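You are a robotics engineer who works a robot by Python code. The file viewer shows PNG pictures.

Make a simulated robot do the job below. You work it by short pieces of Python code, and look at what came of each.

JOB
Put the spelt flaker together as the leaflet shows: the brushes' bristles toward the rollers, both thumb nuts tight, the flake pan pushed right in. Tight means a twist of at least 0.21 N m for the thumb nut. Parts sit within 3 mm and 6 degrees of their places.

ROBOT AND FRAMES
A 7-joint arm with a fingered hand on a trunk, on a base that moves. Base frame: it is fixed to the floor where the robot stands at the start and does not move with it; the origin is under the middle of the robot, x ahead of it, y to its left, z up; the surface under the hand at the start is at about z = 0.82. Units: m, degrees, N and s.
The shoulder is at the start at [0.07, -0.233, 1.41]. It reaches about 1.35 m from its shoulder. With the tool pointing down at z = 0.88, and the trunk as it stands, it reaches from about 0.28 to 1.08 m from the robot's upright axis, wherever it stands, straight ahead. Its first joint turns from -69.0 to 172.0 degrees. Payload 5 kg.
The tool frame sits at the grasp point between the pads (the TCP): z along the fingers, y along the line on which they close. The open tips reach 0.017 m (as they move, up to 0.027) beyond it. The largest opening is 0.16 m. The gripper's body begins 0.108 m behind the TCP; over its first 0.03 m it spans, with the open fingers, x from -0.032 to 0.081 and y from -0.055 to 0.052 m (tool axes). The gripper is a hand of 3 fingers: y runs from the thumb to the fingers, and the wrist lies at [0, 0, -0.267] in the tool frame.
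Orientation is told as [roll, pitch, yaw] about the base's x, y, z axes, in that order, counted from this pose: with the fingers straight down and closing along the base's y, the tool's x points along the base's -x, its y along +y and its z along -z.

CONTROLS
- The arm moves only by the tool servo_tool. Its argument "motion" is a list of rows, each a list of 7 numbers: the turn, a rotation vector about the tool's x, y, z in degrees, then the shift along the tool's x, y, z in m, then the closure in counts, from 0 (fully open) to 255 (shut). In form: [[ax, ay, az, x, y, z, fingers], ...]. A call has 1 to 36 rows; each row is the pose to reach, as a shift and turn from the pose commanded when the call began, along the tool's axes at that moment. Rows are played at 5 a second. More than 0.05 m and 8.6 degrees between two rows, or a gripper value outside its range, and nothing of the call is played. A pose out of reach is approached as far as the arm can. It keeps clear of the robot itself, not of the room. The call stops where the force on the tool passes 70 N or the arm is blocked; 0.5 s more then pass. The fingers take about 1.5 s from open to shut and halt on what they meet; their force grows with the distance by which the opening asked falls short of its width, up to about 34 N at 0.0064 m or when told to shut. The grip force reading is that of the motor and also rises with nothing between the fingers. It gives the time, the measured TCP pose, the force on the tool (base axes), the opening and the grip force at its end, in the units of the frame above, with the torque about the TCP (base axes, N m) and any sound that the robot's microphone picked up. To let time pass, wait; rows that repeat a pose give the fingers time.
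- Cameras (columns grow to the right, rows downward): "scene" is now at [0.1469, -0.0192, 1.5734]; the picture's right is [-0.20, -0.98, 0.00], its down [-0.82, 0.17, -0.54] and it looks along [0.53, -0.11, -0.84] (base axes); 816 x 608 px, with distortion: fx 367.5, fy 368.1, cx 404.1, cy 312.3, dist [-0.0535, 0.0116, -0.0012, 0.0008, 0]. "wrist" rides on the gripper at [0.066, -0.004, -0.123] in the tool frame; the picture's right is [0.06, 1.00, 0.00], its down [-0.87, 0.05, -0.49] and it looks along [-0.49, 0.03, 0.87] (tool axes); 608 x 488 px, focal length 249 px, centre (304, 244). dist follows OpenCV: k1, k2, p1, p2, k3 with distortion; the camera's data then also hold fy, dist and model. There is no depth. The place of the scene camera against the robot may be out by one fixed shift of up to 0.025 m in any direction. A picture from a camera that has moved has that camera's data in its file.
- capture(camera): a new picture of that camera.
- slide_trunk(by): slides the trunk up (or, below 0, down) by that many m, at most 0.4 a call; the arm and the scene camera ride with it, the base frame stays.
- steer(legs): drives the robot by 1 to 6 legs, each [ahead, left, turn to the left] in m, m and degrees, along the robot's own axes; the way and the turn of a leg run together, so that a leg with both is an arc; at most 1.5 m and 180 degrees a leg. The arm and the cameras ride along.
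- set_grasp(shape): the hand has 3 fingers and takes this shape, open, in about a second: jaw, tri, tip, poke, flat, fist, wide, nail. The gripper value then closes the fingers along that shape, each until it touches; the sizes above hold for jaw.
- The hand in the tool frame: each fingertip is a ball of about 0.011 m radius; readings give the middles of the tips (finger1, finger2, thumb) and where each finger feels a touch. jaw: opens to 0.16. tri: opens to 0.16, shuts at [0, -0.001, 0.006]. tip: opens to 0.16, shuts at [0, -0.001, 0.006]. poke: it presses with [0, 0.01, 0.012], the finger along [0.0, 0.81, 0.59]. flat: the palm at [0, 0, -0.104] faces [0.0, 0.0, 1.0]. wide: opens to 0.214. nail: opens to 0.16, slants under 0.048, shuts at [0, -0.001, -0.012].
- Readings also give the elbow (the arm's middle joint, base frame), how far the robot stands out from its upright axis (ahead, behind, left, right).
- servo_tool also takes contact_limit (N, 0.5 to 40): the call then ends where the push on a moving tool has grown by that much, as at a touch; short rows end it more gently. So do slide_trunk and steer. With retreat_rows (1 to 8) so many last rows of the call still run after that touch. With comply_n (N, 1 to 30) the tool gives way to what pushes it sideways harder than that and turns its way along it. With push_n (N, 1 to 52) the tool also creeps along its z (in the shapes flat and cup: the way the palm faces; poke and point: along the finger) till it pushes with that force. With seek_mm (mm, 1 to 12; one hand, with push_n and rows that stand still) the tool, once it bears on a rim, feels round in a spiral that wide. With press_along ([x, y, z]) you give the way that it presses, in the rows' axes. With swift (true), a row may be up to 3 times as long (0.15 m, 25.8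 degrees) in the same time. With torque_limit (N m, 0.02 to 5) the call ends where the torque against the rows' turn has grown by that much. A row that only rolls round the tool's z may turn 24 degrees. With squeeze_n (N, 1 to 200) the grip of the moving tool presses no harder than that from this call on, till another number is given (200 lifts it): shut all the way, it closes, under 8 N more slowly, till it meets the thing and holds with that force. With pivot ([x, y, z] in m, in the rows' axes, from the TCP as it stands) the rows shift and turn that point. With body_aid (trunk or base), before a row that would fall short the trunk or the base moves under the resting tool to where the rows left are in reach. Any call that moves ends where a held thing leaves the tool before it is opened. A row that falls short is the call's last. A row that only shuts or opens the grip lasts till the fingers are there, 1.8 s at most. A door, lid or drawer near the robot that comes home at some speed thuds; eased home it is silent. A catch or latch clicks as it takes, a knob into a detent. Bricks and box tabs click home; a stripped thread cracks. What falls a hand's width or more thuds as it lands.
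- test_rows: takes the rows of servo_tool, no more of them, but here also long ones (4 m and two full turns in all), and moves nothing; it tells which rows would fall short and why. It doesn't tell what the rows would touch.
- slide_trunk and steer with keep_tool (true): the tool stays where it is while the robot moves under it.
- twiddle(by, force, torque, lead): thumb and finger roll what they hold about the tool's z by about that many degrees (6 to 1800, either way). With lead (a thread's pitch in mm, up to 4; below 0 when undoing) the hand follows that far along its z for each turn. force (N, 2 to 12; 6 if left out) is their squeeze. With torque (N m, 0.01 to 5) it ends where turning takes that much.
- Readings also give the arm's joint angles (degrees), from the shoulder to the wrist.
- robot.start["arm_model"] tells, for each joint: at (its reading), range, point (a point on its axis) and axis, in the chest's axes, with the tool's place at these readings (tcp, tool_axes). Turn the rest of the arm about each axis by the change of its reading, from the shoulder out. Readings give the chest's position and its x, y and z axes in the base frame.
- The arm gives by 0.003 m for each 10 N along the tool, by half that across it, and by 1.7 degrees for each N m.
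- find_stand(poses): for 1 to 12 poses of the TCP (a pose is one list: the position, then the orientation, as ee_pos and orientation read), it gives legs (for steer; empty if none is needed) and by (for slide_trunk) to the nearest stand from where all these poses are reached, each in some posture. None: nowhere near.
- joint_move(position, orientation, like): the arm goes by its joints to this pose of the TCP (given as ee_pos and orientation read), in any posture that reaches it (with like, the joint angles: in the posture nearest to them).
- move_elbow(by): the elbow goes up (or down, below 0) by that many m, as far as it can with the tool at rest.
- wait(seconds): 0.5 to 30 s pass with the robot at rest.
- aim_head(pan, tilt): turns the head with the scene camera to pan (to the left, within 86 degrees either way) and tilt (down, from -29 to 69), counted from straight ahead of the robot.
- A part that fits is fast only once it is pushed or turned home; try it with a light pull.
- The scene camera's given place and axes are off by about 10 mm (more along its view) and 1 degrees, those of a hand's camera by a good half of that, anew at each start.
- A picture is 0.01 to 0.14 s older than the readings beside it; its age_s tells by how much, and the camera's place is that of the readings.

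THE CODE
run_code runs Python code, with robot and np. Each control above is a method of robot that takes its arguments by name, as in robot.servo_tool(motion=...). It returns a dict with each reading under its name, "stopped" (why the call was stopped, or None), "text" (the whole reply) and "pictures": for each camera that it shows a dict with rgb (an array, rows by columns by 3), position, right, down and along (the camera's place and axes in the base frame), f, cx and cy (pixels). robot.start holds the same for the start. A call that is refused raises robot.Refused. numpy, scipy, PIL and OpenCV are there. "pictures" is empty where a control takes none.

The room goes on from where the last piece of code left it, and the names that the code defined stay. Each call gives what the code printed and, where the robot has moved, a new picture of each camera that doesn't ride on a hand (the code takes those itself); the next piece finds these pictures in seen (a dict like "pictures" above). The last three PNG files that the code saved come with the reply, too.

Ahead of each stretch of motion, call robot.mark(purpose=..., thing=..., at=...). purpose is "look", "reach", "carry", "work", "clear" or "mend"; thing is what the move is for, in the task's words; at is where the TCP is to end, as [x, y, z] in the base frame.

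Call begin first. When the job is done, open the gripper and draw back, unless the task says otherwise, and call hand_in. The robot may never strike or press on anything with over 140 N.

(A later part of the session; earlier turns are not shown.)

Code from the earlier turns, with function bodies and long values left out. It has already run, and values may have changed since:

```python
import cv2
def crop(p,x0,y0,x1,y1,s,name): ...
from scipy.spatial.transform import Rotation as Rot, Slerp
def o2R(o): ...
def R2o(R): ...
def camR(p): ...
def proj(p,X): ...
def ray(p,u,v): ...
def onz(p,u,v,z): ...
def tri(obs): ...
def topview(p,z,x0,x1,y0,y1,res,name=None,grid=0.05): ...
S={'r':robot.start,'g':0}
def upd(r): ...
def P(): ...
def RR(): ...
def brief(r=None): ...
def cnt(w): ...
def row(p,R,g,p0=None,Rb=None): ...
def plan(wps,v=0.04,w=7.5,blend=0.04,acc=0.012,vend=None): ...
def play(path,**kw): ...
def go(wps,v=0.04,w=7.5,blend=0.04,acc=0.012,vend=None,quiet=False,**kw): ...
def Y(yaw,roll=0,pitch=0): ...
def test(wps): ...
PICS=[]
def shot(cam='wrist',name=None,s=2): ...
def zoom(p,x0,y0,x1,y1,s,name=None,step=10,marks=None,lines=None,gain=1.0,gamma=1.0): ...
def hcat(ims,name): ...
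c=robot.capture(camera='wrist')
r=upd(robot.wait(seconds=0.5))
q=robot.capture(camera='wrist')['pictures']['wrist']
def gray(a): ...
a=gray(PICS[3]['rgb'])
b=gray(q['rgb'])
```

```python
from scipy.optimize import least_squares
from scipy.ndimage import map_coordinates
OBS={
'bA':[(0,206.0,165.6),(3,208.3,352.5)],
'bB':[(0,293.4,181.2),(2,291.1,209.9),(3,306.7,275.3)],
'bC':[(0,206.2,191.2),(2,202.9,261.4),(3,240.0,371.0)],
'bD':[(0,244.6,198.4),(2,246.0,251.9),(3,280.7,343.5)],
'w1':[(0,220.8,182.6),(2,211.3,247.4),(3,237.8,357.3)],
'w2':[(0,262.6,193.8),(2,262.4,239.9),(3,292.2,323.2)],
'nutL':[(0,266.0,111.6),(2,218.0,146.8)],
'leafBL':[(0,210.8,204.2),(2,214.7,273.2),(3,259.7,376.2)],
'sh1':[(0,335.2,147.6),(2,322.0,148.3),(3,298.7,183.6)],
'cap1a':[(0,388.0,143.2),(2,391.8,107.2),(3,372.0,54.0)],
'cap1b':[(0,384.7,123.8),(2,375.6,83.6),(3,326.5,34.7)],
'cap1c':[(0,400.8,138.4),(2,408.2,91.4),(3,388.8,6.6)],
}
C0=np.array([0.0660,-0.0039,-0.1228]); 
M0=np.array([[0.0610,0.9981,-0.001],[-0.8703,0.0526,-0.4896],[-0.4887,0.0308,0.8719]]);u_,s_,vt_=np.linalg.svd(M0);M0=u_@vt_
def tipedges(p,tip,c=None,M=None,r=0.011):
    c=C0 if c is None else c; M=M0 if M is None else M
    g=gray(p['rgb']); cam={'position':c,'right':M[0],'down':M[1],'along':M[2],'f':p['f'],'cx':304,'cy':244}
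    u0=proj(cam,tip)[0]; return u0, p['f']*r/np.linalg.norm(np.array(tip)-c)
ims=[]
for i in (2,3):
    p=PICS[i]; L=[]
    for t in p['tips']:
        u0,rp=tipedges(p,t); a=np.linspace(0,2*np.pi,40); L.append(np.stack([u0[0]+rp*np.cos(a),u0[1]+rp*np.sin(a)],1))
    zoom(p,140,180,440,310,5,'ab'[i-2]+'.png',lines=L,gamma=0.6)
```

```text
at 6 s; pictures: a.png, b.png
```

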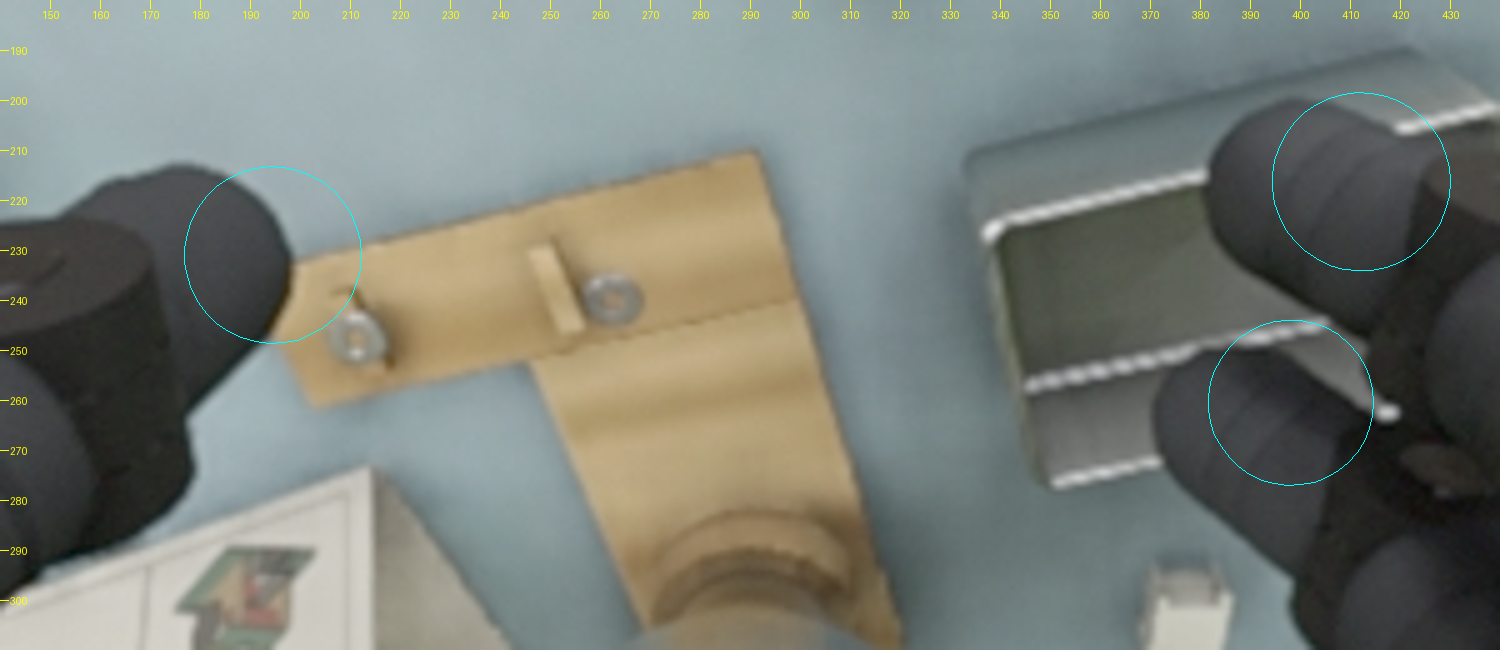

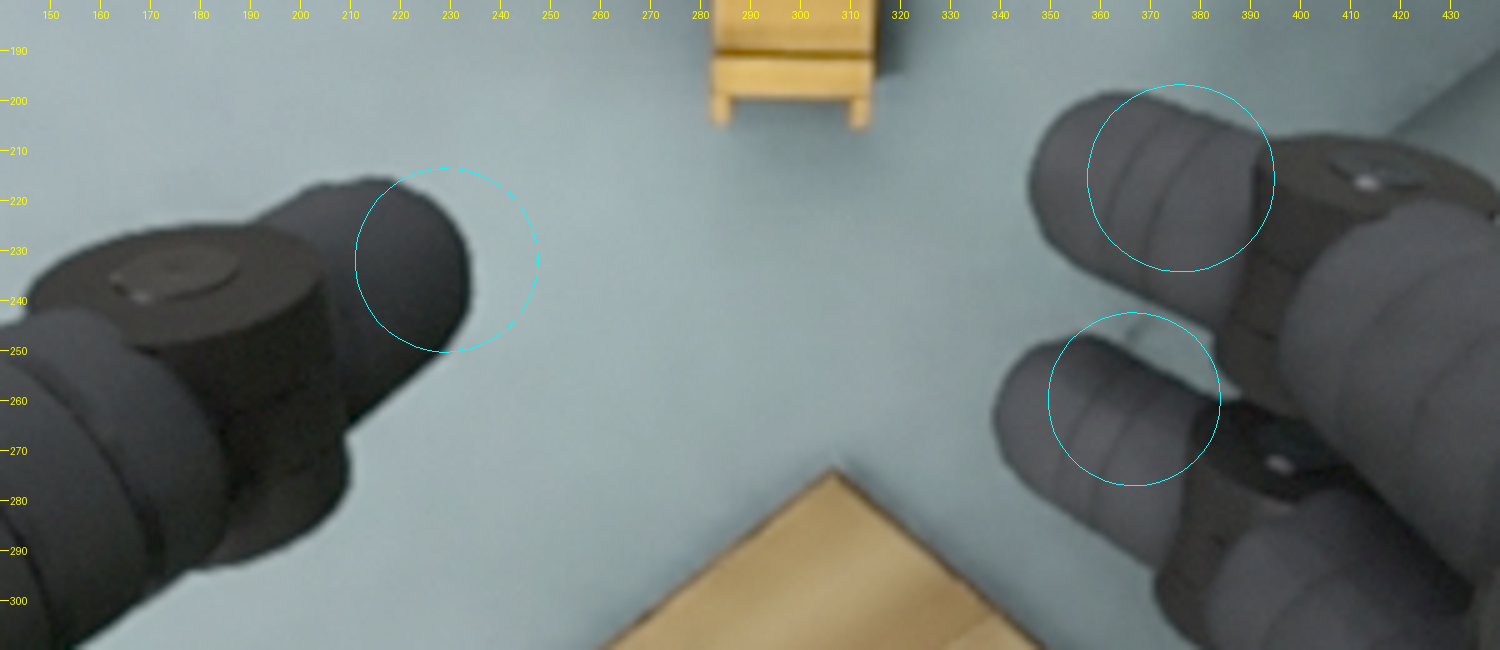

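```python
def edge_radial(p,c,r0,angs,span=6):
    g=cv2.GaussianBlur(gray(p['rgb']),(0,0),0.6); out=[]
    for a in np.radians(angs):
        t=np.arange(r0-span,r0+span,0.1); u=c[0]+t*np.cos(a); v=c[1]+t*np.sin(a)
        pr=map_coordinates(g,[v-0.5,u-0.5],order=3); d=np.gradient(pr); j=np.argmax(d)
        if d[j]>0.8: out.append((u[j],v[j]))
    return out
TIPOBS=[]
for i,cs in {3:[(364.5,217),(356,264.5),(215,236)],2:[(400,218.5),(388,265),(179,234)]}.items():
    for k,c in enumerate(cs):
        angs=np.arange(140,271,13) if k<2 else np.arange(-80,41,12)
        if i==2 and k==1: angs=np.arange(150,220,10)
        TIPOBS.append((i,np.array(PICS[i]['tips'][k]),edge_radial(PICS[i],c,18.5,angs)))
CAL={'c':C0.copy(),'M':M0.copy(),'sd':np.zeros(3),'sr':np.zeros(3)}
def wcam(p,c=None,M=None,dp=None):
    c=CAL['c'] if c is None else c; M=CAL['M'] if M is None else M
    dp=p.get('dp',np.zeros(6)) if dp is None else dp
    R=Rot.from_rotvec(dp[3:]).as_matrix()@p['tR']; A=M@R.T
    return {'position':p['tp']+dp[:3]+R@c,'right':A[0],'down':A[1],'along':A[2],'f':p['f'],'cx':p['cx'],'cy':p['cy'],'rgb':p['rgb']}
def scam(p,sd=None,sr=None,dp=None):
    sd=CAL['sd'] if sd is None else sd; sr=CAL['sr'] if sr is None else sr
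    dp=p.get('dp',np.zeros(6)) if dp is None else dp
    A=Rot.from_rotvec(sr).as_matrix()@camR(p)@Rot.from_rotvec(dp[3:]).as_matrix().T
    q=dict(p); q.update(position=np.array(p['position'])+sd+dp[:3],right=A[0],down=A[1],along=A[2]); return q
def C(i):
    p=PICS[i] if not isinstance(i,dict) else i
    return wcam(p) if p['cam']=='wrist' else scam(p)
def fproj(cam,X):
    if 'dist' in cam: return proj(cam,X)[0]
    d=X-cam['position']; z=d@cam['along']; return np.array([cam['f']*(d@cam['right'])/z+cam['cx'],cam['f']*(d@cam['down'])/z+cam['cy']])
XYZ={}
def BA(usetips=True,verbose=True,tipsig=1.0):
    names=[n for n in OBS if len(OBS[n])>=2]; ids=sorted({o[0] for n in names for o in OBS[n]})
    X0=np.array([tri([(C(i),u,v) for i,u,v in OBS[n]])[0] for n in names])
    x0=np.concatenate([CAL['c']-C0,Rot.from_matrix(CAL['M']@M0.T).as_rotvec(),CAL['sd'],CAL['sr'],[0.011],np.zeros(6*len(ids)),X0.ravel()])
    def un(x): return C0+x[:3],Rot.from_rotvec(x[3:6]).as_matrix()@M0,x[6:9],x[9:12],x[12],x[13:13+6*len(ids)].reshape(-1,6),x[13+6*len(ids):].reshape(-1,3)
    def res(x,split=False):
        c,M,sd,sr,rt,dps,X=un(x); cams={i:(wcam(PICS[i],c,M,dps[k]) if PICS[i]['cam']=='wrist' else scam(PICS[i],sd,sr,dps[k])) for k,i in enumerate(ids)}
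        e=[(fproj(cams[i],X[k])-[u,v])/0.4 for k,n in enumerate(names) for i,u,v in OBS[n]]
        if split: return e
        e=list(np.concatenate(e))+list(x[:3]/0.006)+list(x[3:6]/0.012)+list(sd/0.02)+list(sr/0.02)+[(rt-0.011)/0.0005]
        for k,i in enumerate(ids):
            s=0.0004 if PICS[i]['cam']=='wrist' else 0.001
            e+=list(dps[k,:3]/s)+list(dps[k,3:]/0.002)
        if usetips:
          for i,t,E in TIPOBS:
            if len(E)==0: continue
            d=M@(t-c); n=np.linalg.norm(d); E_=np.array(E); rr=np.c_[(E_[:,0]-304)/248.9,(E_[:,1]-244)/248.9,np.ones(len(E_))]; rr/=np.linalg.norm(rr,axis=1)[:,None]
            e+=list((np.arccos(rr@d/n)-np.arcsin(rt/n))*248.9/(tipsig*np.sqrt(len(E)/3)))
        return np.array(e)
    sol=least_squares(res,x0,x_scale=0.001,loss='soft_l1',f_scale=2)
    c,M,sd,sr,rt,dps,X=un(sol.x); CAL.update(c=c,M=M,sd=sd,sr=sr)
    for k,i in enumerate(ids): PICS[i]['dp']=dps[k]
    sg=np.sqrt(np.diag(np.linalg.inv(sol.jac.T@sol.jac)))
    print('c',c,'+-',sg[:3],'rot',np.degrees(sol.x[3:6]),'+-',np.degrees(sg[3:6]),'tip r',round(rt,4),'cost',round(sol.cost,1))
    print('scene',sd,np.degrees(sr))
    e=res(sol.x,True);j=0
    for k,n in enumerate(names):
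        XYZ[n]=X[k]; m=len(OBS[n])
        if verbose: print(n,X[k],(sg[13+6*len(ids)+3*k:][:3]*1000).round(1),[(np.linalg.norm(a)*0.4).round(1) for a in e[j:j+m]])
        j+=m
    if verbose:
        for k,i in enumerate(ids): print(i,(dps[k,:3]*1000).round(1),np.degrees(dps[k,3:]).round(2))
BA(usetips=False); BA()
```

```text
c [ 0.066   0.0032 -0.1225] +- [0.0032 0.0039 0.006 ] rot [ 0.0809 -0.7948 -0.0692] +- [0.4886 0.5215 0.6507] tip r 0.011 cost 9.8
scene [-0. -0.  0.] [0. 0. 0.]
bA [0.5641 0.1366 0.8325] [3.7 3.1 6.9] [np.float64(0.1), np.float64(0.0)]
bB [0.5833 0.2993 0.8313] [2.8 2.4 6.4] [np.float64(0.2), np.float64(0.3), np.float64(0.2)]
bC [0.6127 0.1315 0.8336] [3.8 3.2 6.9] [np.float64(0.1), np.float64(0.1), np.float64(0.1)]
bD [0.6224 0.2047 0.8331] [3.3 2.8 6.6] [np.float64(0.2), np.float64(0.2), np.float64(0.1)]
w1 [0.5913 0.1635 0.8421] [3.5 2.9 6.7] [np.float64(0.1), np.float64(0.1), np.float64(0.1)]
w2 [0.6117 0.2398 0.8338] [3.1 2.6 6.5] [np.float64(0.3), np.float64(0.3), np.float64(0.2)]
nutL [0.468  0.2489 0.8435] [3.  2.8 7.3] [np.float64(0.1), np.float64(0.1)]
leafBL [0.6396 0.1367 0.8326] [3.9 3.3 6.9] [np.float64(0.1), np.float64(0.6), np.float64(0.3)]
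sh1 [0.5164 0.3693 0.8461] [2.7 2.4 6.4] [np.float64(0.5), np.float64(0.5), np.float64(0.5)]
cap1a [0.5    0.4546 0.8625] [ 3.3  3.9 11.4] [np.float64(0.5), np.float64(0.2), np.float64(0.3)]
cap1b [0.4734 0.4503 0.8347] [3.1 2.9 7.8] [np.float64(0.2), np.float64(0.2), np.float64(0.1)]
cap1c [0.4925 0.4766 0.8544] [ 3.3  4.2 10.6] [np.float64(0.1), np.float64(0.3), np.float64(0.2)]
0 [-0.1  0.1  0. ] [0.07 0.04 0.03]
2 [ 0.1 -0.3 -0.1] [-0.07 -0.02 -0.04]
3 [0.  0.1 0. ] [0.   0.01 0.01]
c [ 0.0656  0.0005 -0.1188] +- [0.0007 0.0006 0.0012] rot [-0.186  -1.0386 -0.1197] +- [0.1772 0.2212 0.2405] tip r 0.0108 cost 15.3
scene [-0.  0.  0.] [ 0. -0. -0.]
bA [0.5627 0.1357 0.8268] [1.4 1.5 2.1] [np.float64(0.1), np.float64(0.0)]
bB [0.5815 0.2987 0.8269] [1.  1.  2.2] [np.float64(0.2), np.float64(0.3), np.float64(0.3)]
bC [0.6112 0.1308 0.828 ] [1.4 1.6 2.3] [np.float64(0.1), np.float64(0.1), np.float64(0.1)]
bD [0.6208 0.2042 0.8281] [1.2 1.3 2.2] [np.float64(0.2), np.float64(0.2), np.float64(0.1)]
w1 [0.5899 0.1628 0.8368] [1.3 1.4 2.1] [np.float64(0.1), np.float64(0.0), np.float64(0.1)]
w2 [0.61   0.2392 0.829 ] [1.2 1.2 2.1] [np.float64(0.4), np.float64(0.3), np.float64(0.2)]
nutL [0.4663 0.2481 0.839 ] [0.9 1.4 4.2] [np.float64(0.1), np.float64(0.1)]
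leafBL [0.6381 0.1361 0.8272] [1.5 1.6 2.3] [np.float64(0.1), np.float64(0.6), np.float64(0.3)]
sh1 [0.5146 0.3685 0.8421] [0.7 0.7 2.5] [np.float64(0.5), np.float64(0.5), np.float64(0.5)]
cap1a [0.4982 0.4539 0.8587] [1.2 2.8 9.9] [np.float64(0.5), np.float64(0.3), np.float64(0.3)]
cap1b [0.4715 0.4497 0.8308] [0.8 1.4 5.2] [np.float64(0.2), np.float64(0.2), np.float64(0.1)]
cap1c [0.4906 0.4758 0.8512] [0.9 3.5 9.1] [np.float64(0.1), np.float64(0.3), np.float64(0.2)]
0 [-0.1  0.2  0. ] [0.08 0.03 0.04]
2 [ 0.  -0.3 -0.1] [-0.07 -0.01 -0.04]
3 [0.  0.1 0. ] [0.01 0.01 0.  ]
at 6 s; pictures: none, as the robot has not moved
```

```python
hcat([topview(C(i),0.842,0.485,0.545,0.34,0.40,0.0001,grid=0.01) for i in (2,3)],'a.png')
c3=C(3)
for nm,u,v in [('tl',282.0,160.3),('tr',316.5,160.2),('bl',282.2,205),('br',314,205.8),('body tl',286,166.7),('body tr',312,167.2),('body bl',286.2,199.5),('body br',310.2,200),('gl',282.5,174.8),('gr',315.7,175.6),('gl2',282.4,191.6),('gr2',314.5,192)]:
    print(nm,RR().T@(onz(c3,u,v,0.842)-P()))
```

```text
tl [ 0.03   -0.0097  0.0685]
tr [0.0317 0.0152 0.0685]
bl [-0.004  -0.0087  0.0683]
br [-0.0031  0.0165  0.0683]
body tl [ 0.0257 -0.0067  0.0685]
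body tr [0.0266 0.0124 0.0685]
body bl [ 0.0007 -0.0057  0.0683]
body br [0.0015 0.0131 0.0683]
gl [ 0.0197 -0.0091  0.0684]
gr [0.0206 0.0157 0.0685]
gl2 [ 0.0069 -0.0088  0.0683]
gr2 [0.0081 0.0159 0.0684]
at 6 s; pictures: a.png
```

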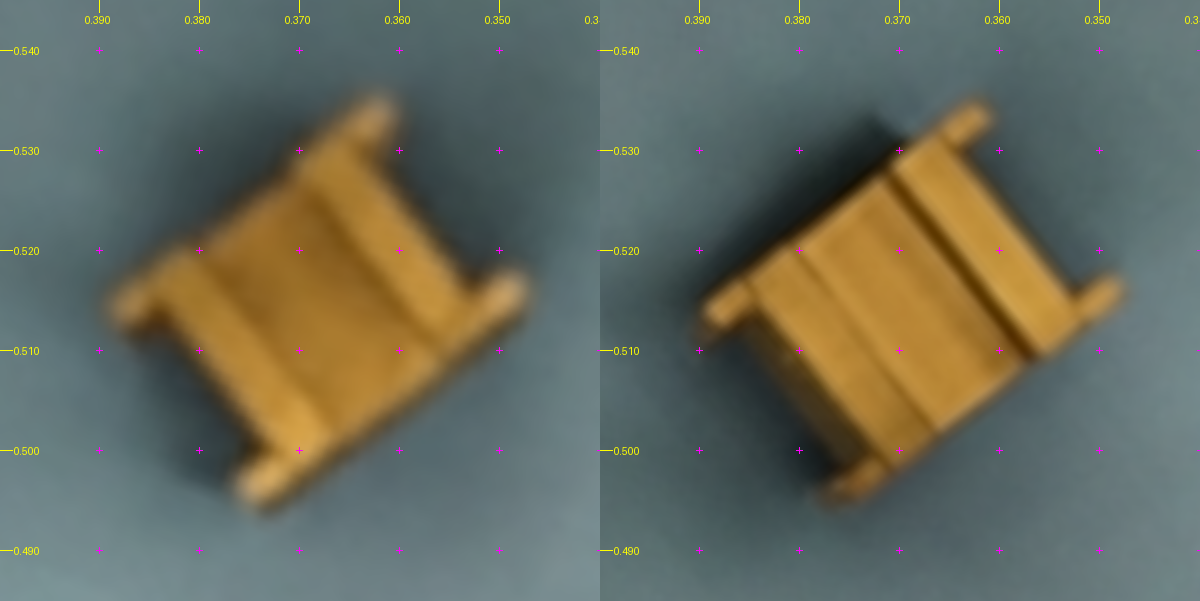

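```python
Rg=Y(-52); ctr=P()+RR()@np.array([0.0136,0.0033,0.068]); print(ctr)
tg=ctr+Rg@np.array([0.0003,0.001,0])
go([([tg[0],tg[1],0.875],Rg,cnt(0.046)),([tg[0],tg[1],0.851],Rg,None)],v=0.025,blend=0.02)
p=shot('wrist','a.png')
r=go([([tg[0],tg[1],0.832],Rg,None)],v=0.002,acc=0.002,contact_limit=2.5)
```

```text
[0.5151 0.3683 0.8424]
{'time_s': 6.8, 'ee_pos': [0.5135, 0.3693, 0.8507], 'orientation': [-0.3, -0.2, -51.7], 'ft_force': [0.5, 0.1, 0.0], 'moment': [-0.02, -0.02, -0.01], 'opening': 0.044, 'grip_force': 0.1, 'stopped': None}
    fingertips: [[0.0148, 0.0333, 0.0055], [-0.0144, 0.0336, 0.0062], [0.0004, -0.0351, 0.0045]]
    joint angles: [87.0, -19.1, -112.4, 86.5, -68.9, -1.6, 157.6]
    joints allow a turn about the tool's z of: [20.0, -330.0]
pic 4
{'time_s': 8.9, 'ee_pos': [0.517, 0.3678, 0.8387], 'orientation': [0.0, 0.0, -52.2], 'ft_force': [-0.5, -0.3, 0.3], 'moment': [0.0, -0.03, -0.03], 'opening': 0.0456, 'grip_force': 0.1, 'stopped': "stopped in row 8: the force on the tool changed by as much as was asked; the commanded pose now lies on the row's line, as far along as the tool got"}
    fingertips: [[0.0148, 0.0333, 0.0055], [-0.0144, 0.0336, 0.0062], [0.0004, -0.0351, 0.0045]]
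    joint angles: [86.0, -18.8, -112.9, 86.0, -68.2, -2.6, 157.3]
    joints allow a turn about the tool's z of: [20.0, -330.0]
    stopped in row 8: the force on the tool changed by as much as was asked; the commanded pose now lies on the row's line, as far along as the tool got
at 9 s; pictures: scene, a.png
```

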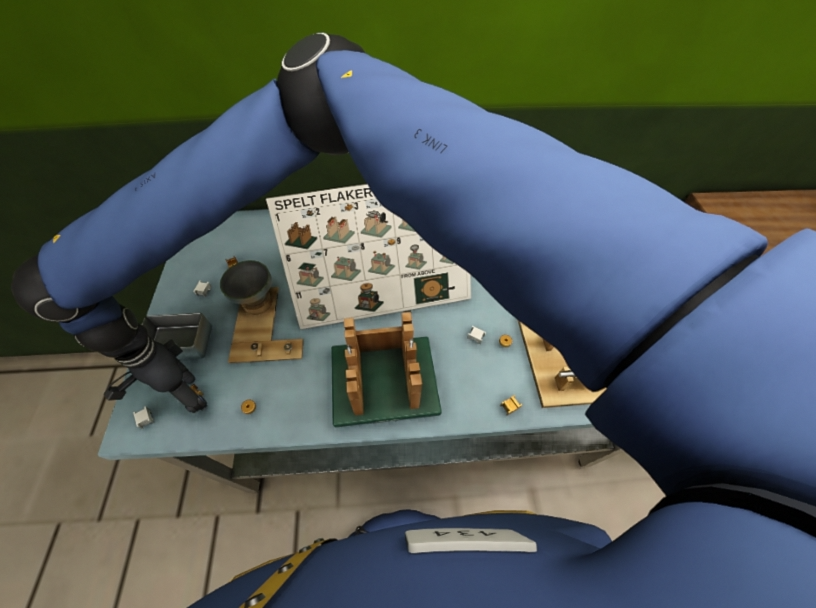

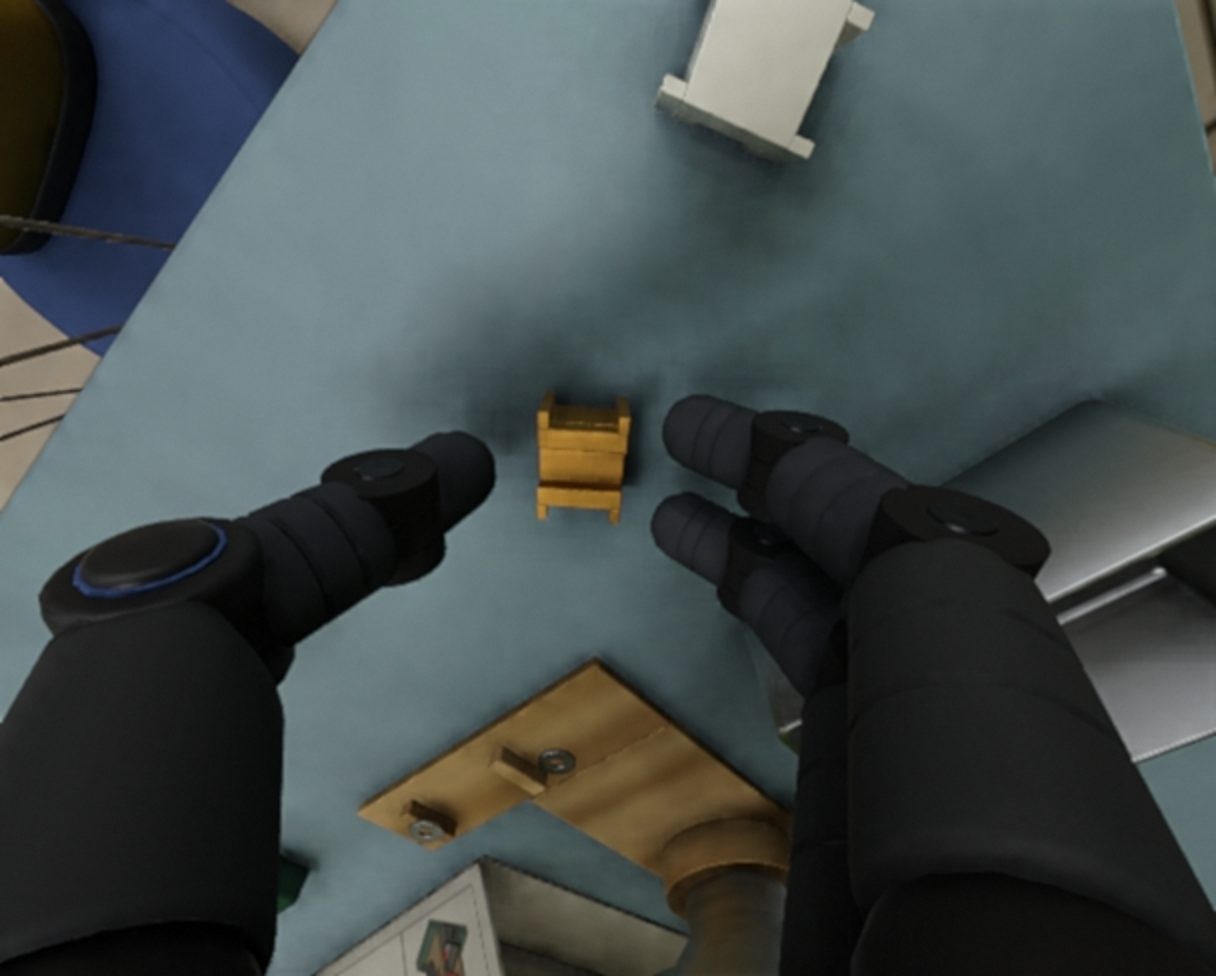

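```python
p=shot('wrist')
hcat([zoom(PICS[4],255,185,330,275,10),zoom(PICS[5],255,185,330,285,10)],'a.png')
zoom(PICS[4],170,320,350,440,7,'b.png')
```

```text
pic 5
at 9 s; pictures: a.png, b.png
```

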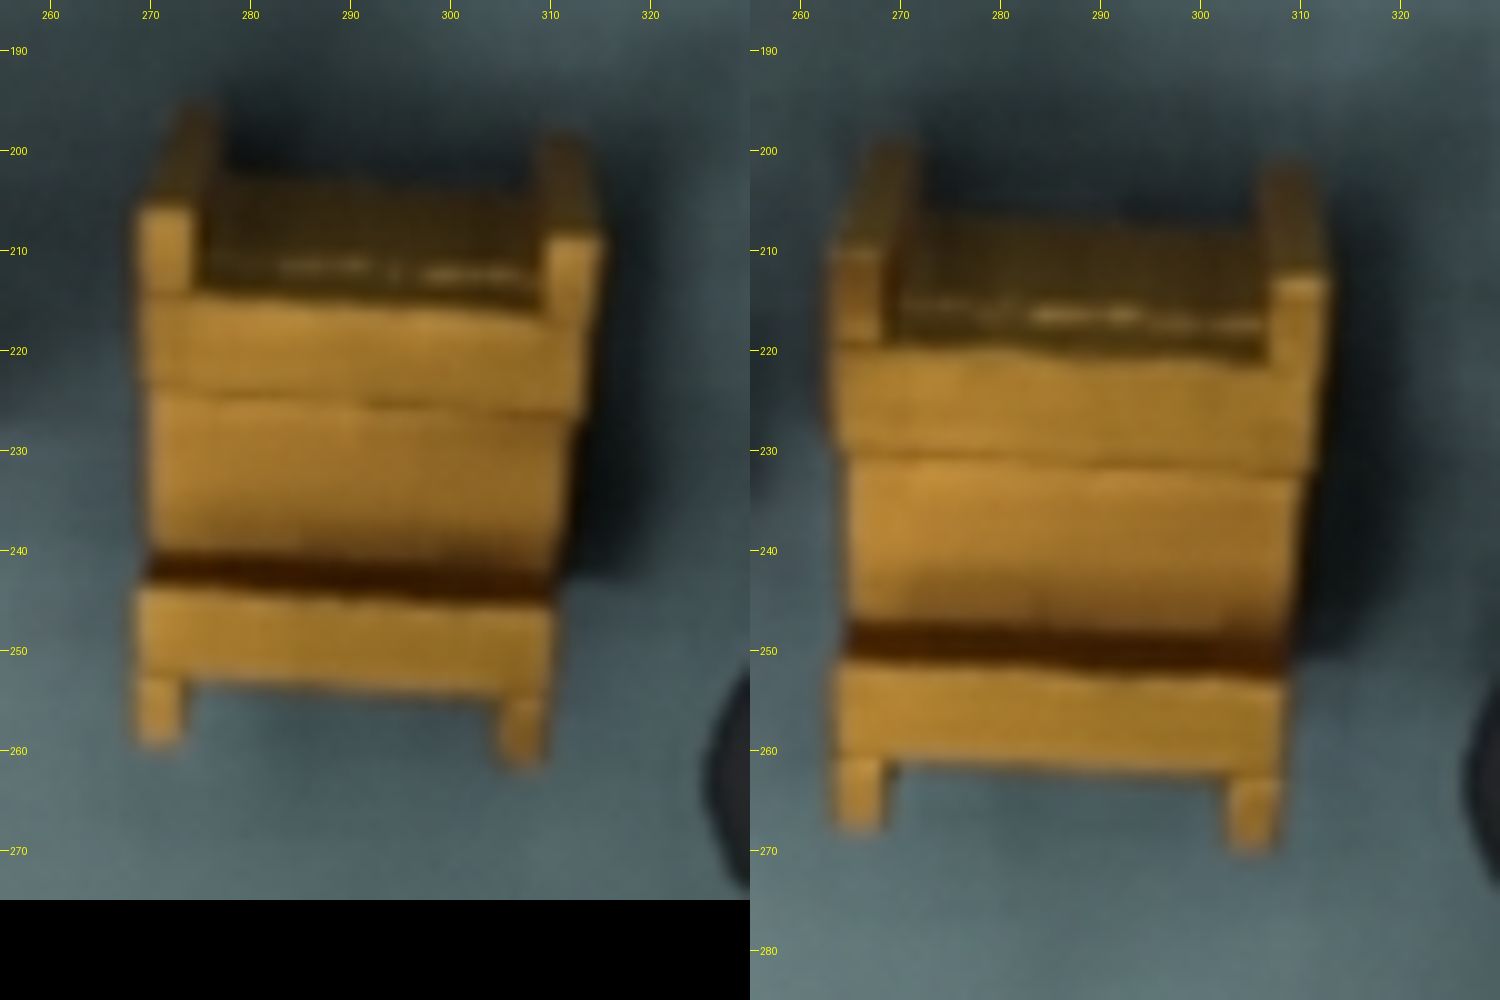

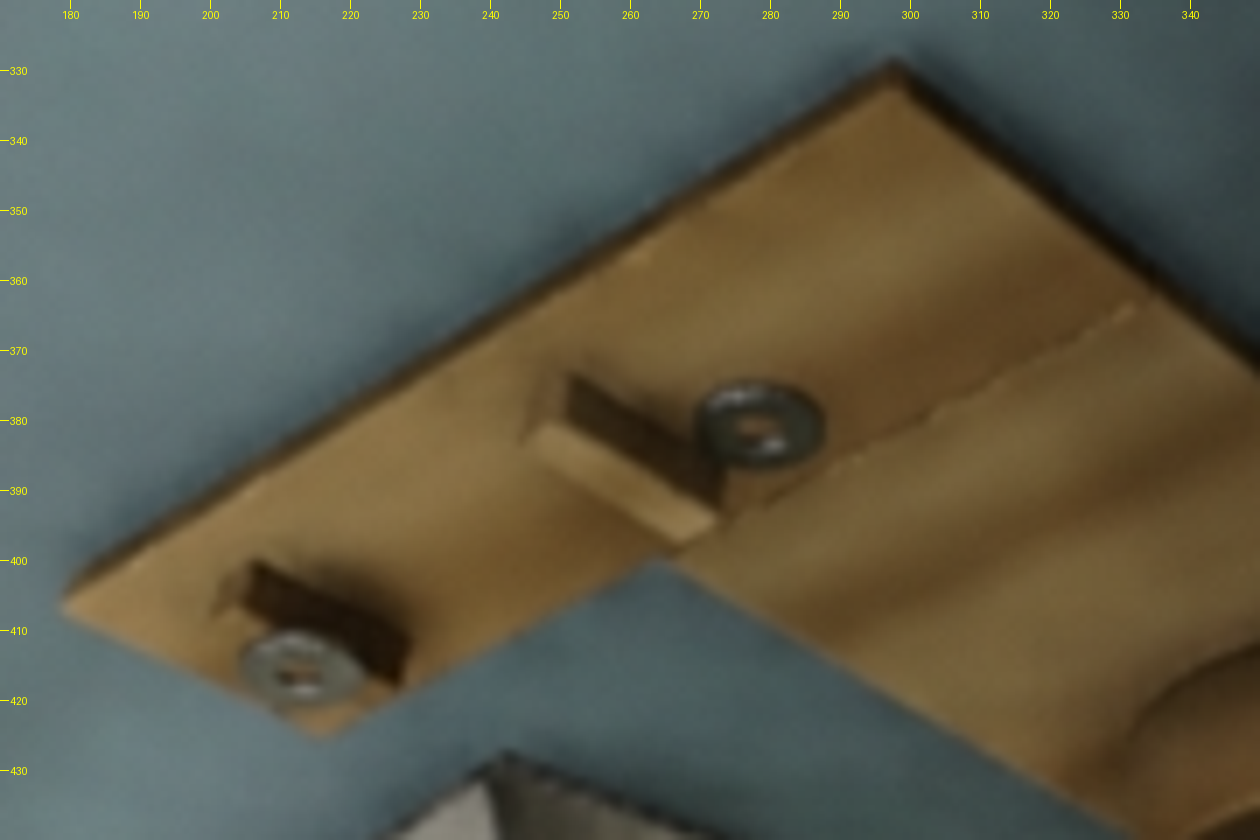

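```python
OBS['s1tl']=[(3,282.0,160.0),(4,268.8,205.6),(5,262.9,209.8)]
OBS['s1tr']=[(3,316.5,160.4),(4,315.2,208.6),(5,312.8,212.6)]
OBS['s1bl']=[(3,282.2,205.2),(4,268.5,259.5),(5,263.2,267.9)]
OBS['s1br']=[(3,314,205.8),(4,309.2,261.7),(5,307.7,270.2)]
OBS['bA'].append((4,178.6,406.3));OBS['bB'].append((4,297.4,332.3));OBS['bC'].append((4,215.4,426));OBS['bD'].append((4,264.3,399.7));OBS['w1'].append((4,212.6,416));OBS['w2'].append((4,278.3,381.1))
for i in (5,):
    for k,t in enumerate(PICS[i]['tips']):
        c=fproj({'position':CAL['c'],'right':CAL['M'][0],'down':CAL['M'][1],'along':CAL['M'][2],'f':248.9,'cx':304,'cy':244},np.array(t))
        TIPOBS.append((i,np.array(t),edge_radial(PICS[i],c,18.5,np.arange(140,271,13) if k<2 else np.arange(-80,41,12))))
BA()
c5=C(5)
zt=np.mean([XYZ[k][2] for k in('s1tl','s1tr','s1bl','s1br')])
for nm in('s1tl','s1tr','s1bl','s1br'):
    print(nm,RR().T@(onz(c5,*OBS[nm][-1][1:],zt)-P()))
for z in (0.821,0.823,0.825): print(RR().T@(onz(c5,266.8,198.7,z)-P()),RR().T@(onz(c5,311.2,201.2,z)-P()))
```

```text
c [ 0.065   0.0013 -0.1179] +- [0.0006 0.0006 0.001 ] rot [-0.3199 -0.8446 -0.0287] +- [0.1559 0.2049 0.2228] tip r 0.0111 cost 25.1
scene [-0.  0.  0.] [0. 0. 0.]
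bA [0.5624 0.1347 0.8251] [1.3 1.3 1.6] [np.float64(0.1), np.float64(0.2), np.float64(0.1)]
bB [0.5812 0.2983 0.8257] [0.8 0.9 1.5] [np.float64(0.3), np.float64(0.4), np.float64(0.1), np.float64(0.1)]
bC [0.6106 0.1302 0.827 ] [1.3 1.3 1.6] [np.float64(0.2), np.float64(0.2), np.float64(0.2), np.float64(0.3)]
bD [0.6209 0.2031 0.8257] [1.1 1.1 1.5] [np.float64(0.2), np.float64(0.2), np.float64(0.3), np.float64(0.2)]
w1 [0.5896 0.1622 0.8355] [1.2 1.1 1.5] [np.float64(0.1), np.float64(0.1), np.float64(0.2), np.float64(0.1)]
w2 [0.6099 0.2386 0.8272] [1.  1.  1.5] [np.float64(0.4), np.float64(0.3), np.float64(0.1), np.float64(0.2)]
nutL [0.4659 0.2476 0.838 ] [0.9 1.3 4.2] [np.float64(0.1), np.float64(0.1)]
leafBL [0.638  0.1351 0.8254] [1.5 1.5 1.9] [np.float64(0.1), np.float64(0.6), np.float64(0.3)]
sh1 [0.5142 0.3681 0.841 ] [0.6 0.6 2.4] [np.float64(0.5), np.float64(0.5), np.float64(0.5)]
cap1a [0.4979 0.4534 0.8576] [1.1 2.7 9.9] [np.float64(0.6), np.float64(0.3), np.float64(0.3)]
cap1b [0.4711 0.4492 0.8298] [0.6 1.3 5. ] [np.float64(0.1), np.float64(0.2), np.float64(0.1)]
cap1c [0.4902 0.4753 0.8502] [0.8 3.3 8.7] [np.float64(0.1), np.float64(0.3), np.float64(0.1)]
s1tl [0.4945 0.3728 0.8361] [0.5 1.  2.8] [np.float64(0.3), np.float64(0.3), np.float64(0.1)]
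s1tr [0.5144 0.3891 0.8377] [0.8 0.7 2.9] [np.float64(0.1), np.float64(0.2), np.float64(0.2)]
s1bl [0.5158 0.3456 0.8383] [0.7 1.1 2.1] [np.float64(0.0), np.float64(0.1), np.float64(0.1)]
s1br [0.5356 0.3615 0.8388] [0.9 0.9 2.2] [np.float64(0.1), np.float64(0.3), np.float64(0.2)]
0 [-0.1  0.3  0.1] [0.15 0.03 0.02]
2 [ 0.  -0.3 -0.1] [-0.06  0.01 -0.04]
3 [-0.4 -0.2 -0. ] [-0.02  0.05  0.02]
4 [ 0.7 -0.2  0.2] [-0.01 -0.02  0.02]
5 [-0.1  0.4 -0.2] [ 0.    0.01 -0.  ]
s1tl [ 0.0184 -0.0144  0.001 ]
s1tr [0.0184 0.0109 0.001 ]
s1bl [-0.0172 -0.0147  0.001 ]
s1br [-0.0173  0.011   0.001 ]
[ 0.0185 -0.0144  0.0177] [0.0186 0.0107 0.0177]
[ 0.0192 -0.0142  0.0157] [0.0193 0.0106 0.0157]
[ 0.0199 -0.0139  0.0137] [0.02   0.0105 0.0137]
at 9 s; pictures: none, as the robot has not moved
```

```python
def grip(w=0.0,sq=None,dz=0.0,n=1,**kw):
    g=cnt(w)
    if sq: kw['squeeze_n']=sq
    r=upd(robot.servo_tool(motion=[[0,0,0,0,0,-dz,g]]*n,**kw)); S['g']=g; brief(r); return r
grip(0,15,dz=0.0005)
p=shot('wrist')
robot.mark(purpose="carry",thing="bearing shell",at=[0.49,0.02,0.95])
pp=P()
go([([pp[0],pp[1],0.90],None,None),([0.49,0.20,1.06],Y(-25),None)],blend=0.06)
p=shot('wrist','b.png')
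hcat([zoom(PICS[6],230,180,350,300,6),zoom(PICS[7],230,180,350,300,6)],'a.png')
```

```text
{'time_s': 9.8, 'ee_pos': [0.5168, 0.3685, 0.8396], 'orientation': [0.0, 0.0, -52.2], 'ft_force': [-0.3, 0.6, -0.2], 'moment': [-0.04, -0.01, -0.01], 'opening': 0.025, 'grip_force': 0.0, 'stopped': None}
    fingertips: [[0.0152, 0.0232, 0.0062], [-0.015, 0.0232, 0.0064], [0.0, -0.0247, 0.0052]]
    touch: [-, -, [0.0003, -0.0133, 0.006]]
    joint angles: [86.0, -18.8, -112.8, 86.0, -68.2, -2.5, 157.3]
    joints allow a turn about the tool's z of: [20.0, -330.0]
pic 6
{'time_s': 13.1, 'ee_pos': [0.4891, 0.1993, 1.06], 'orientation': [0.1, -0.1, -24.8], 'ft_force': [0.1, -0.1, -0.9], 'moment': [0.01, 0.0, 0.0], 'opening': 0.0002, 'grip_force': 14.8, 'stopped': None}
    fingertips: [[0.0147, 0.0053, 0.0047], [-0.0143, 0.0058, 0.0052], [0.0, -0.0052, 0.0033]]
    joint angles: [106.0, -1.3, -103.9, 117.6, -70.3, 7.5, 143.1]
    joints allow a turn about the tool's z of: [30.0, -320.0]
    heard: thud
pic 7
at 13 s; pictures: scene, b.png, a.png
```

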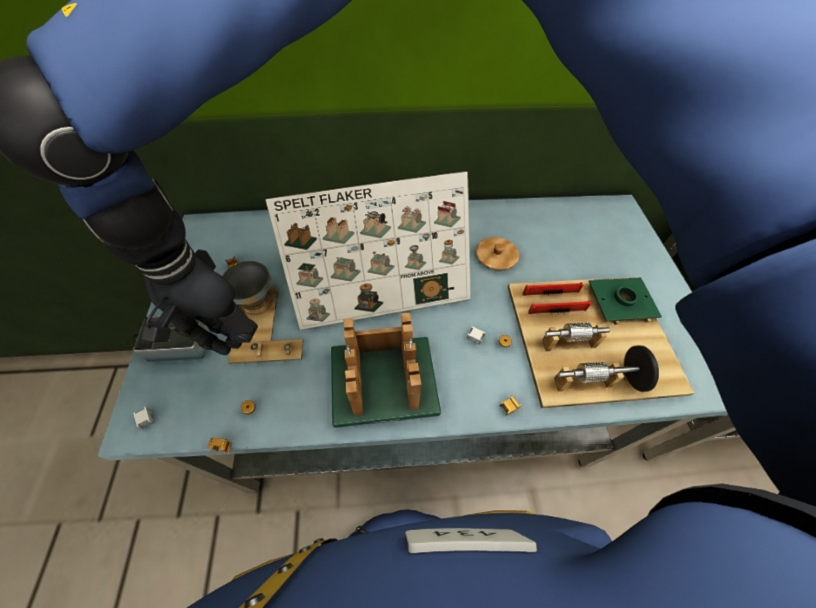

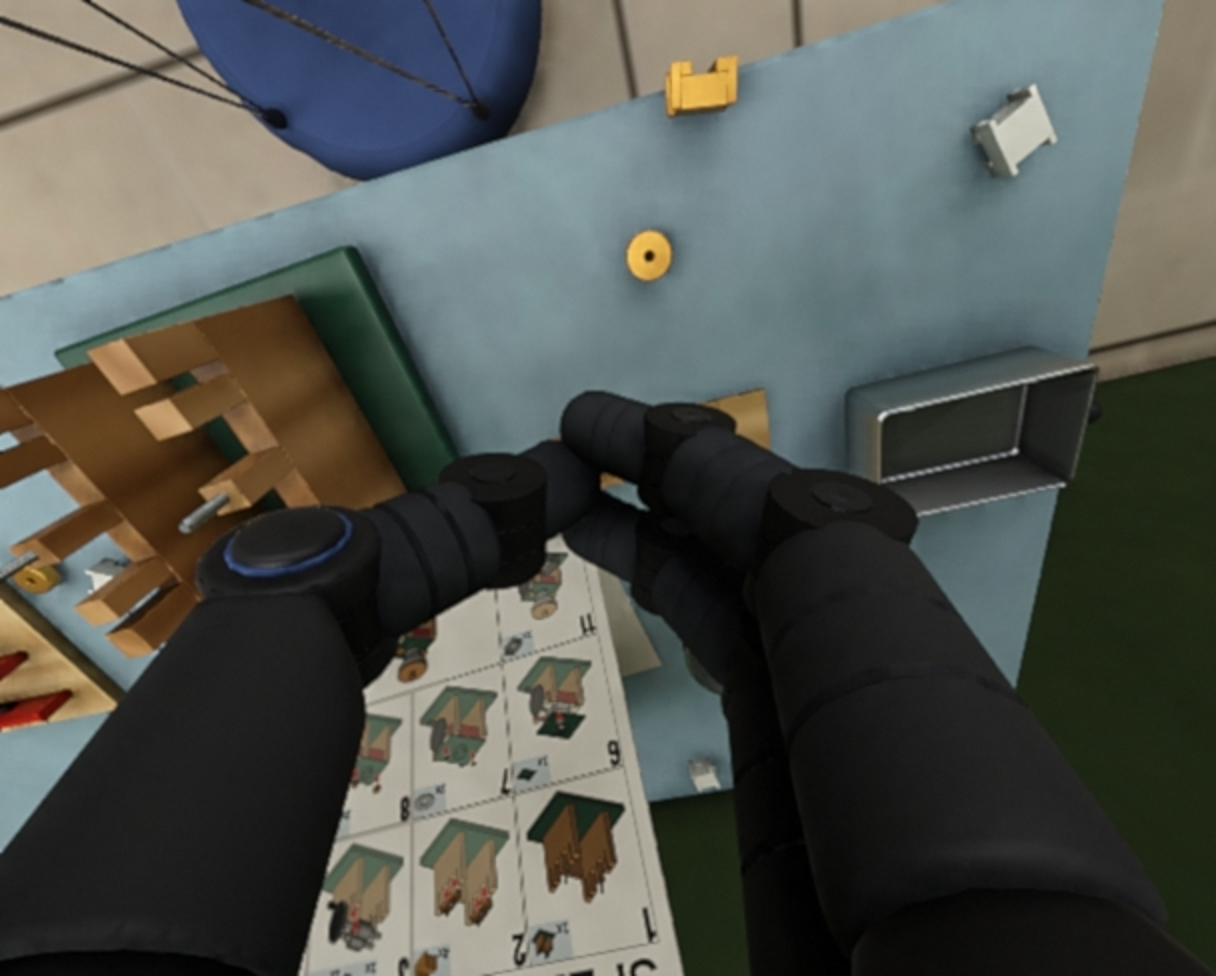

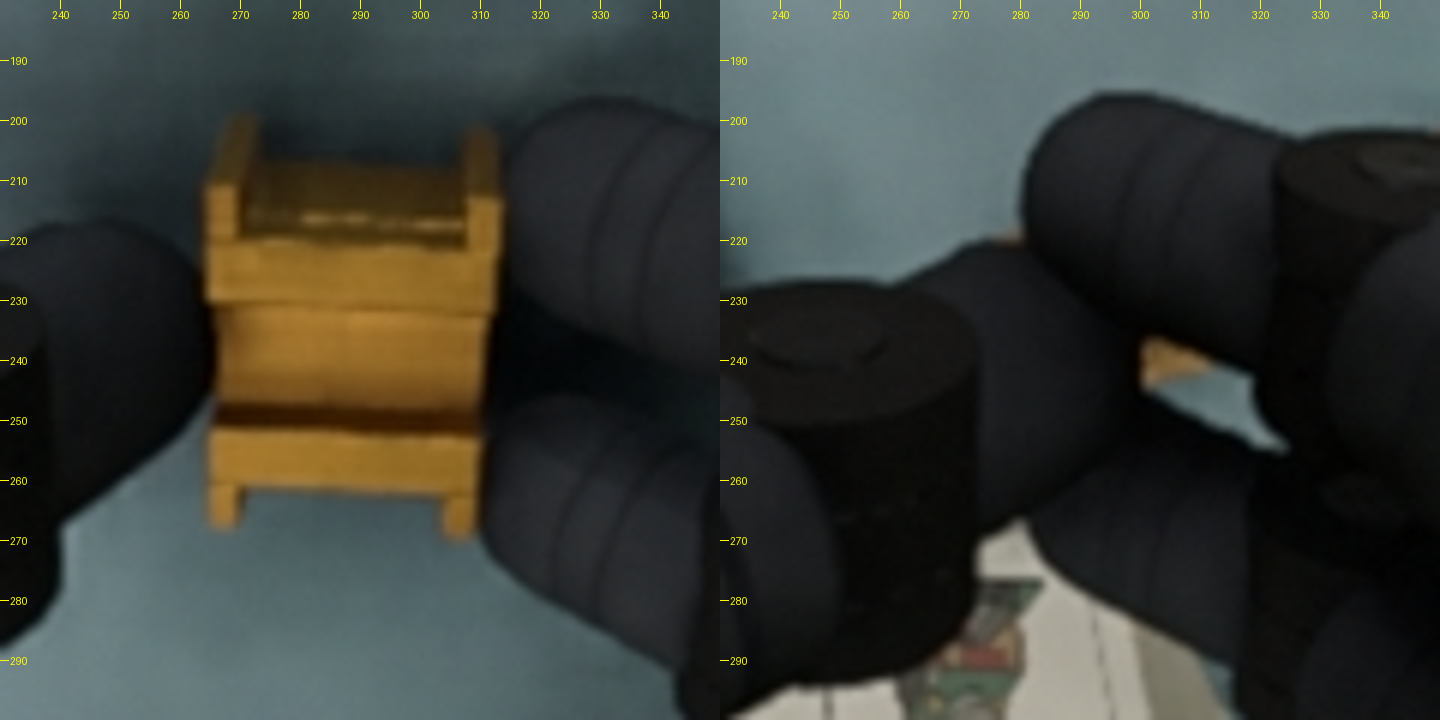

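```python
ps=shot('scene')
hcat([zoom(PICS[7],320,15,385,75,12),zoom(ps,200,428,240,462,18)],'a.png')
print(onz(C(7),351,45,0.83))
topview(C(7),0.821,0.33,0.55,0.15,0.50,0.0003,'b.png',grid=0.02)
```

```text
pic 8
[0.3962 0.3024 0.83  ]
at 15 s; pictures: a.png, b.png
```

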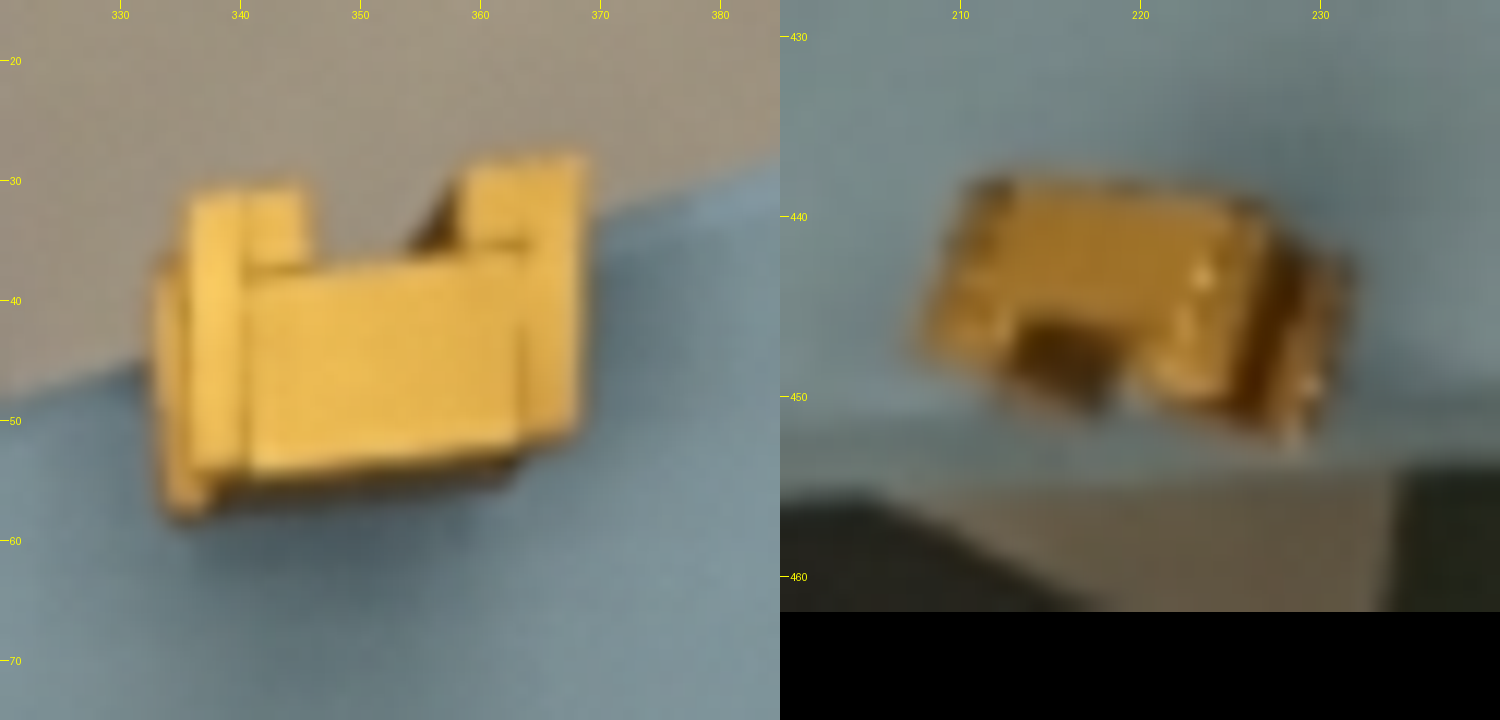

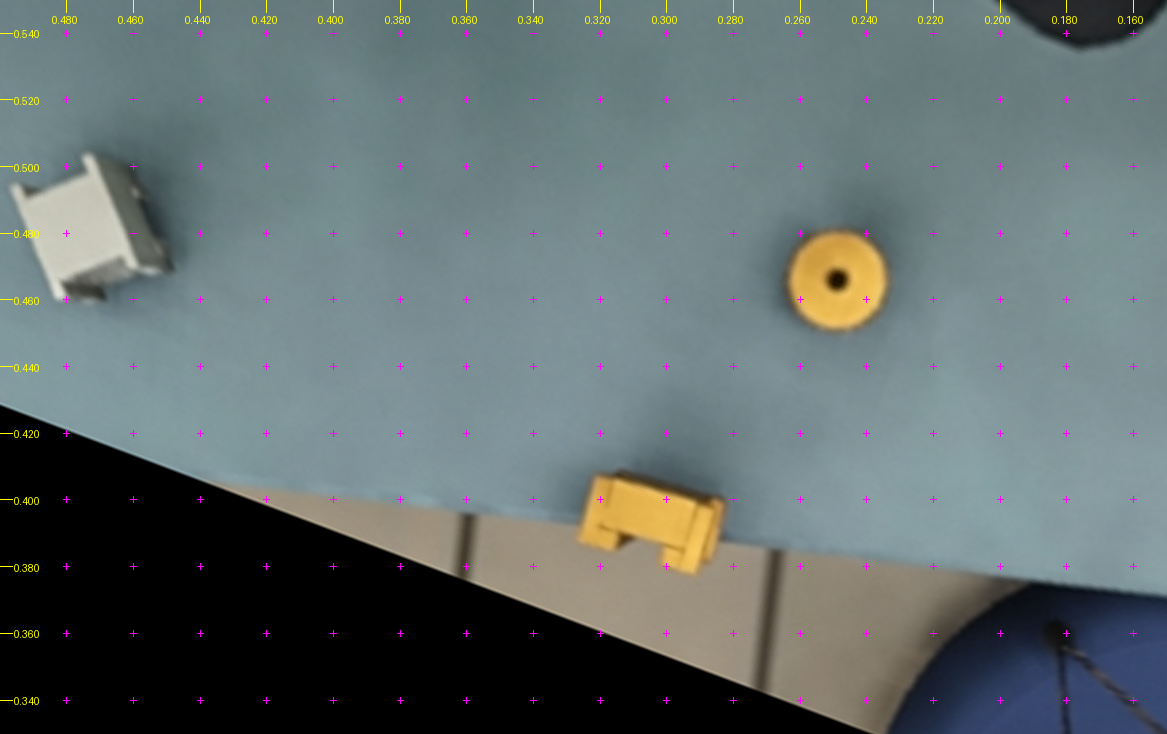

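```python
Q=np.array([onz(C(7),u,v,0.846) for u,v in[(335.8,31.3),(369.0,27.9),(368.2,50.9),(335.8,54.6)]]);print(Q,np.linalg.norm(Q-np.roll(Q,1,0),axis=1))
wd=(Q[1]+Q[2]-Q[0]-Q[3]);wd/=np.linalg.norm(wd);print(np.degrees(np.arctan2(wd[1],wd[0])))
yaw=np.degrees(np.arctan2(wd[1],wd[0])); Rg=Y(yaw)
gm=(Q[0]+Q[1])/2   # middle of groove-side top edge
tg=gm+Rg@np.array([0,0.016-0.036,0])
print(tg)
test([([tg[0],tg[1],0.90],Rg),([tg[0],tg[1],0.84],Rg)])
```

```text
[[0.3813 0.2873 0.846 ]
 [0.3909 0.3202 0.846 ]
 [0.4091 0.3149 0.846 ]
 [0.3999 0.2815 0.846 ]] [0.0194 0.0343 0.019  0.0347]
74.15184160691489
[0.4053 0.2983 0.846 ]
every row is in reach
fingertips at the last pose, as now bent (base frame): [[0.397, 0.286, 0.835], [0.404, 0.315, 0.835], [0.411, 0.297, 0.837]]
at 18 s; pictures: scene
```

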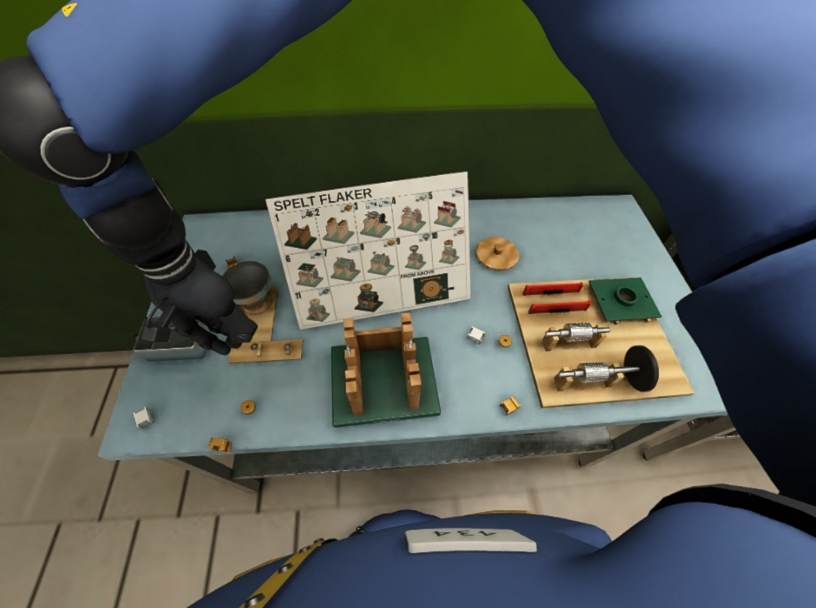

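```python
robot.mark(purpose="mend",thing="bearing shell",at=[float(tg[0]),float(tg[1]),0.848])
go([([tg[0],tg[1],0.93],Rg,cnt(0.05)),([tg[0],tg[1],0.88],Rg,None)],w=8)
p=shot('wrist','a.png')
zoom(p,250,170,370,270,10,'b.png')
```

```text
{'time_s': 22.2, 'ee_pos': [0.4065, 0.299, 0.8796], 'orientation': [0.1, -0.1, 74.2], 'ft_force': [-0.2, -0.1, -1.2], 'moment': [-0.03, -0.01, 0.03], 'opening': 0.05, 'grip_force': 0.0, 'stopped': None}
    fingertips: [[0.0153, 0.0356, 0.0068], [-0.0151, 0.035, 0.0064], [-0.0004, -0.0376, 0.0049]]
    joint angles: [93.0, -17.5, -114.8, 106.9, -64.5, -4.6, 48.6]
    joints allow a turn about the tool's z of: [120.0, -220.0]
pic 9
at 22 s; pictures: scene, a.png, b.png
```

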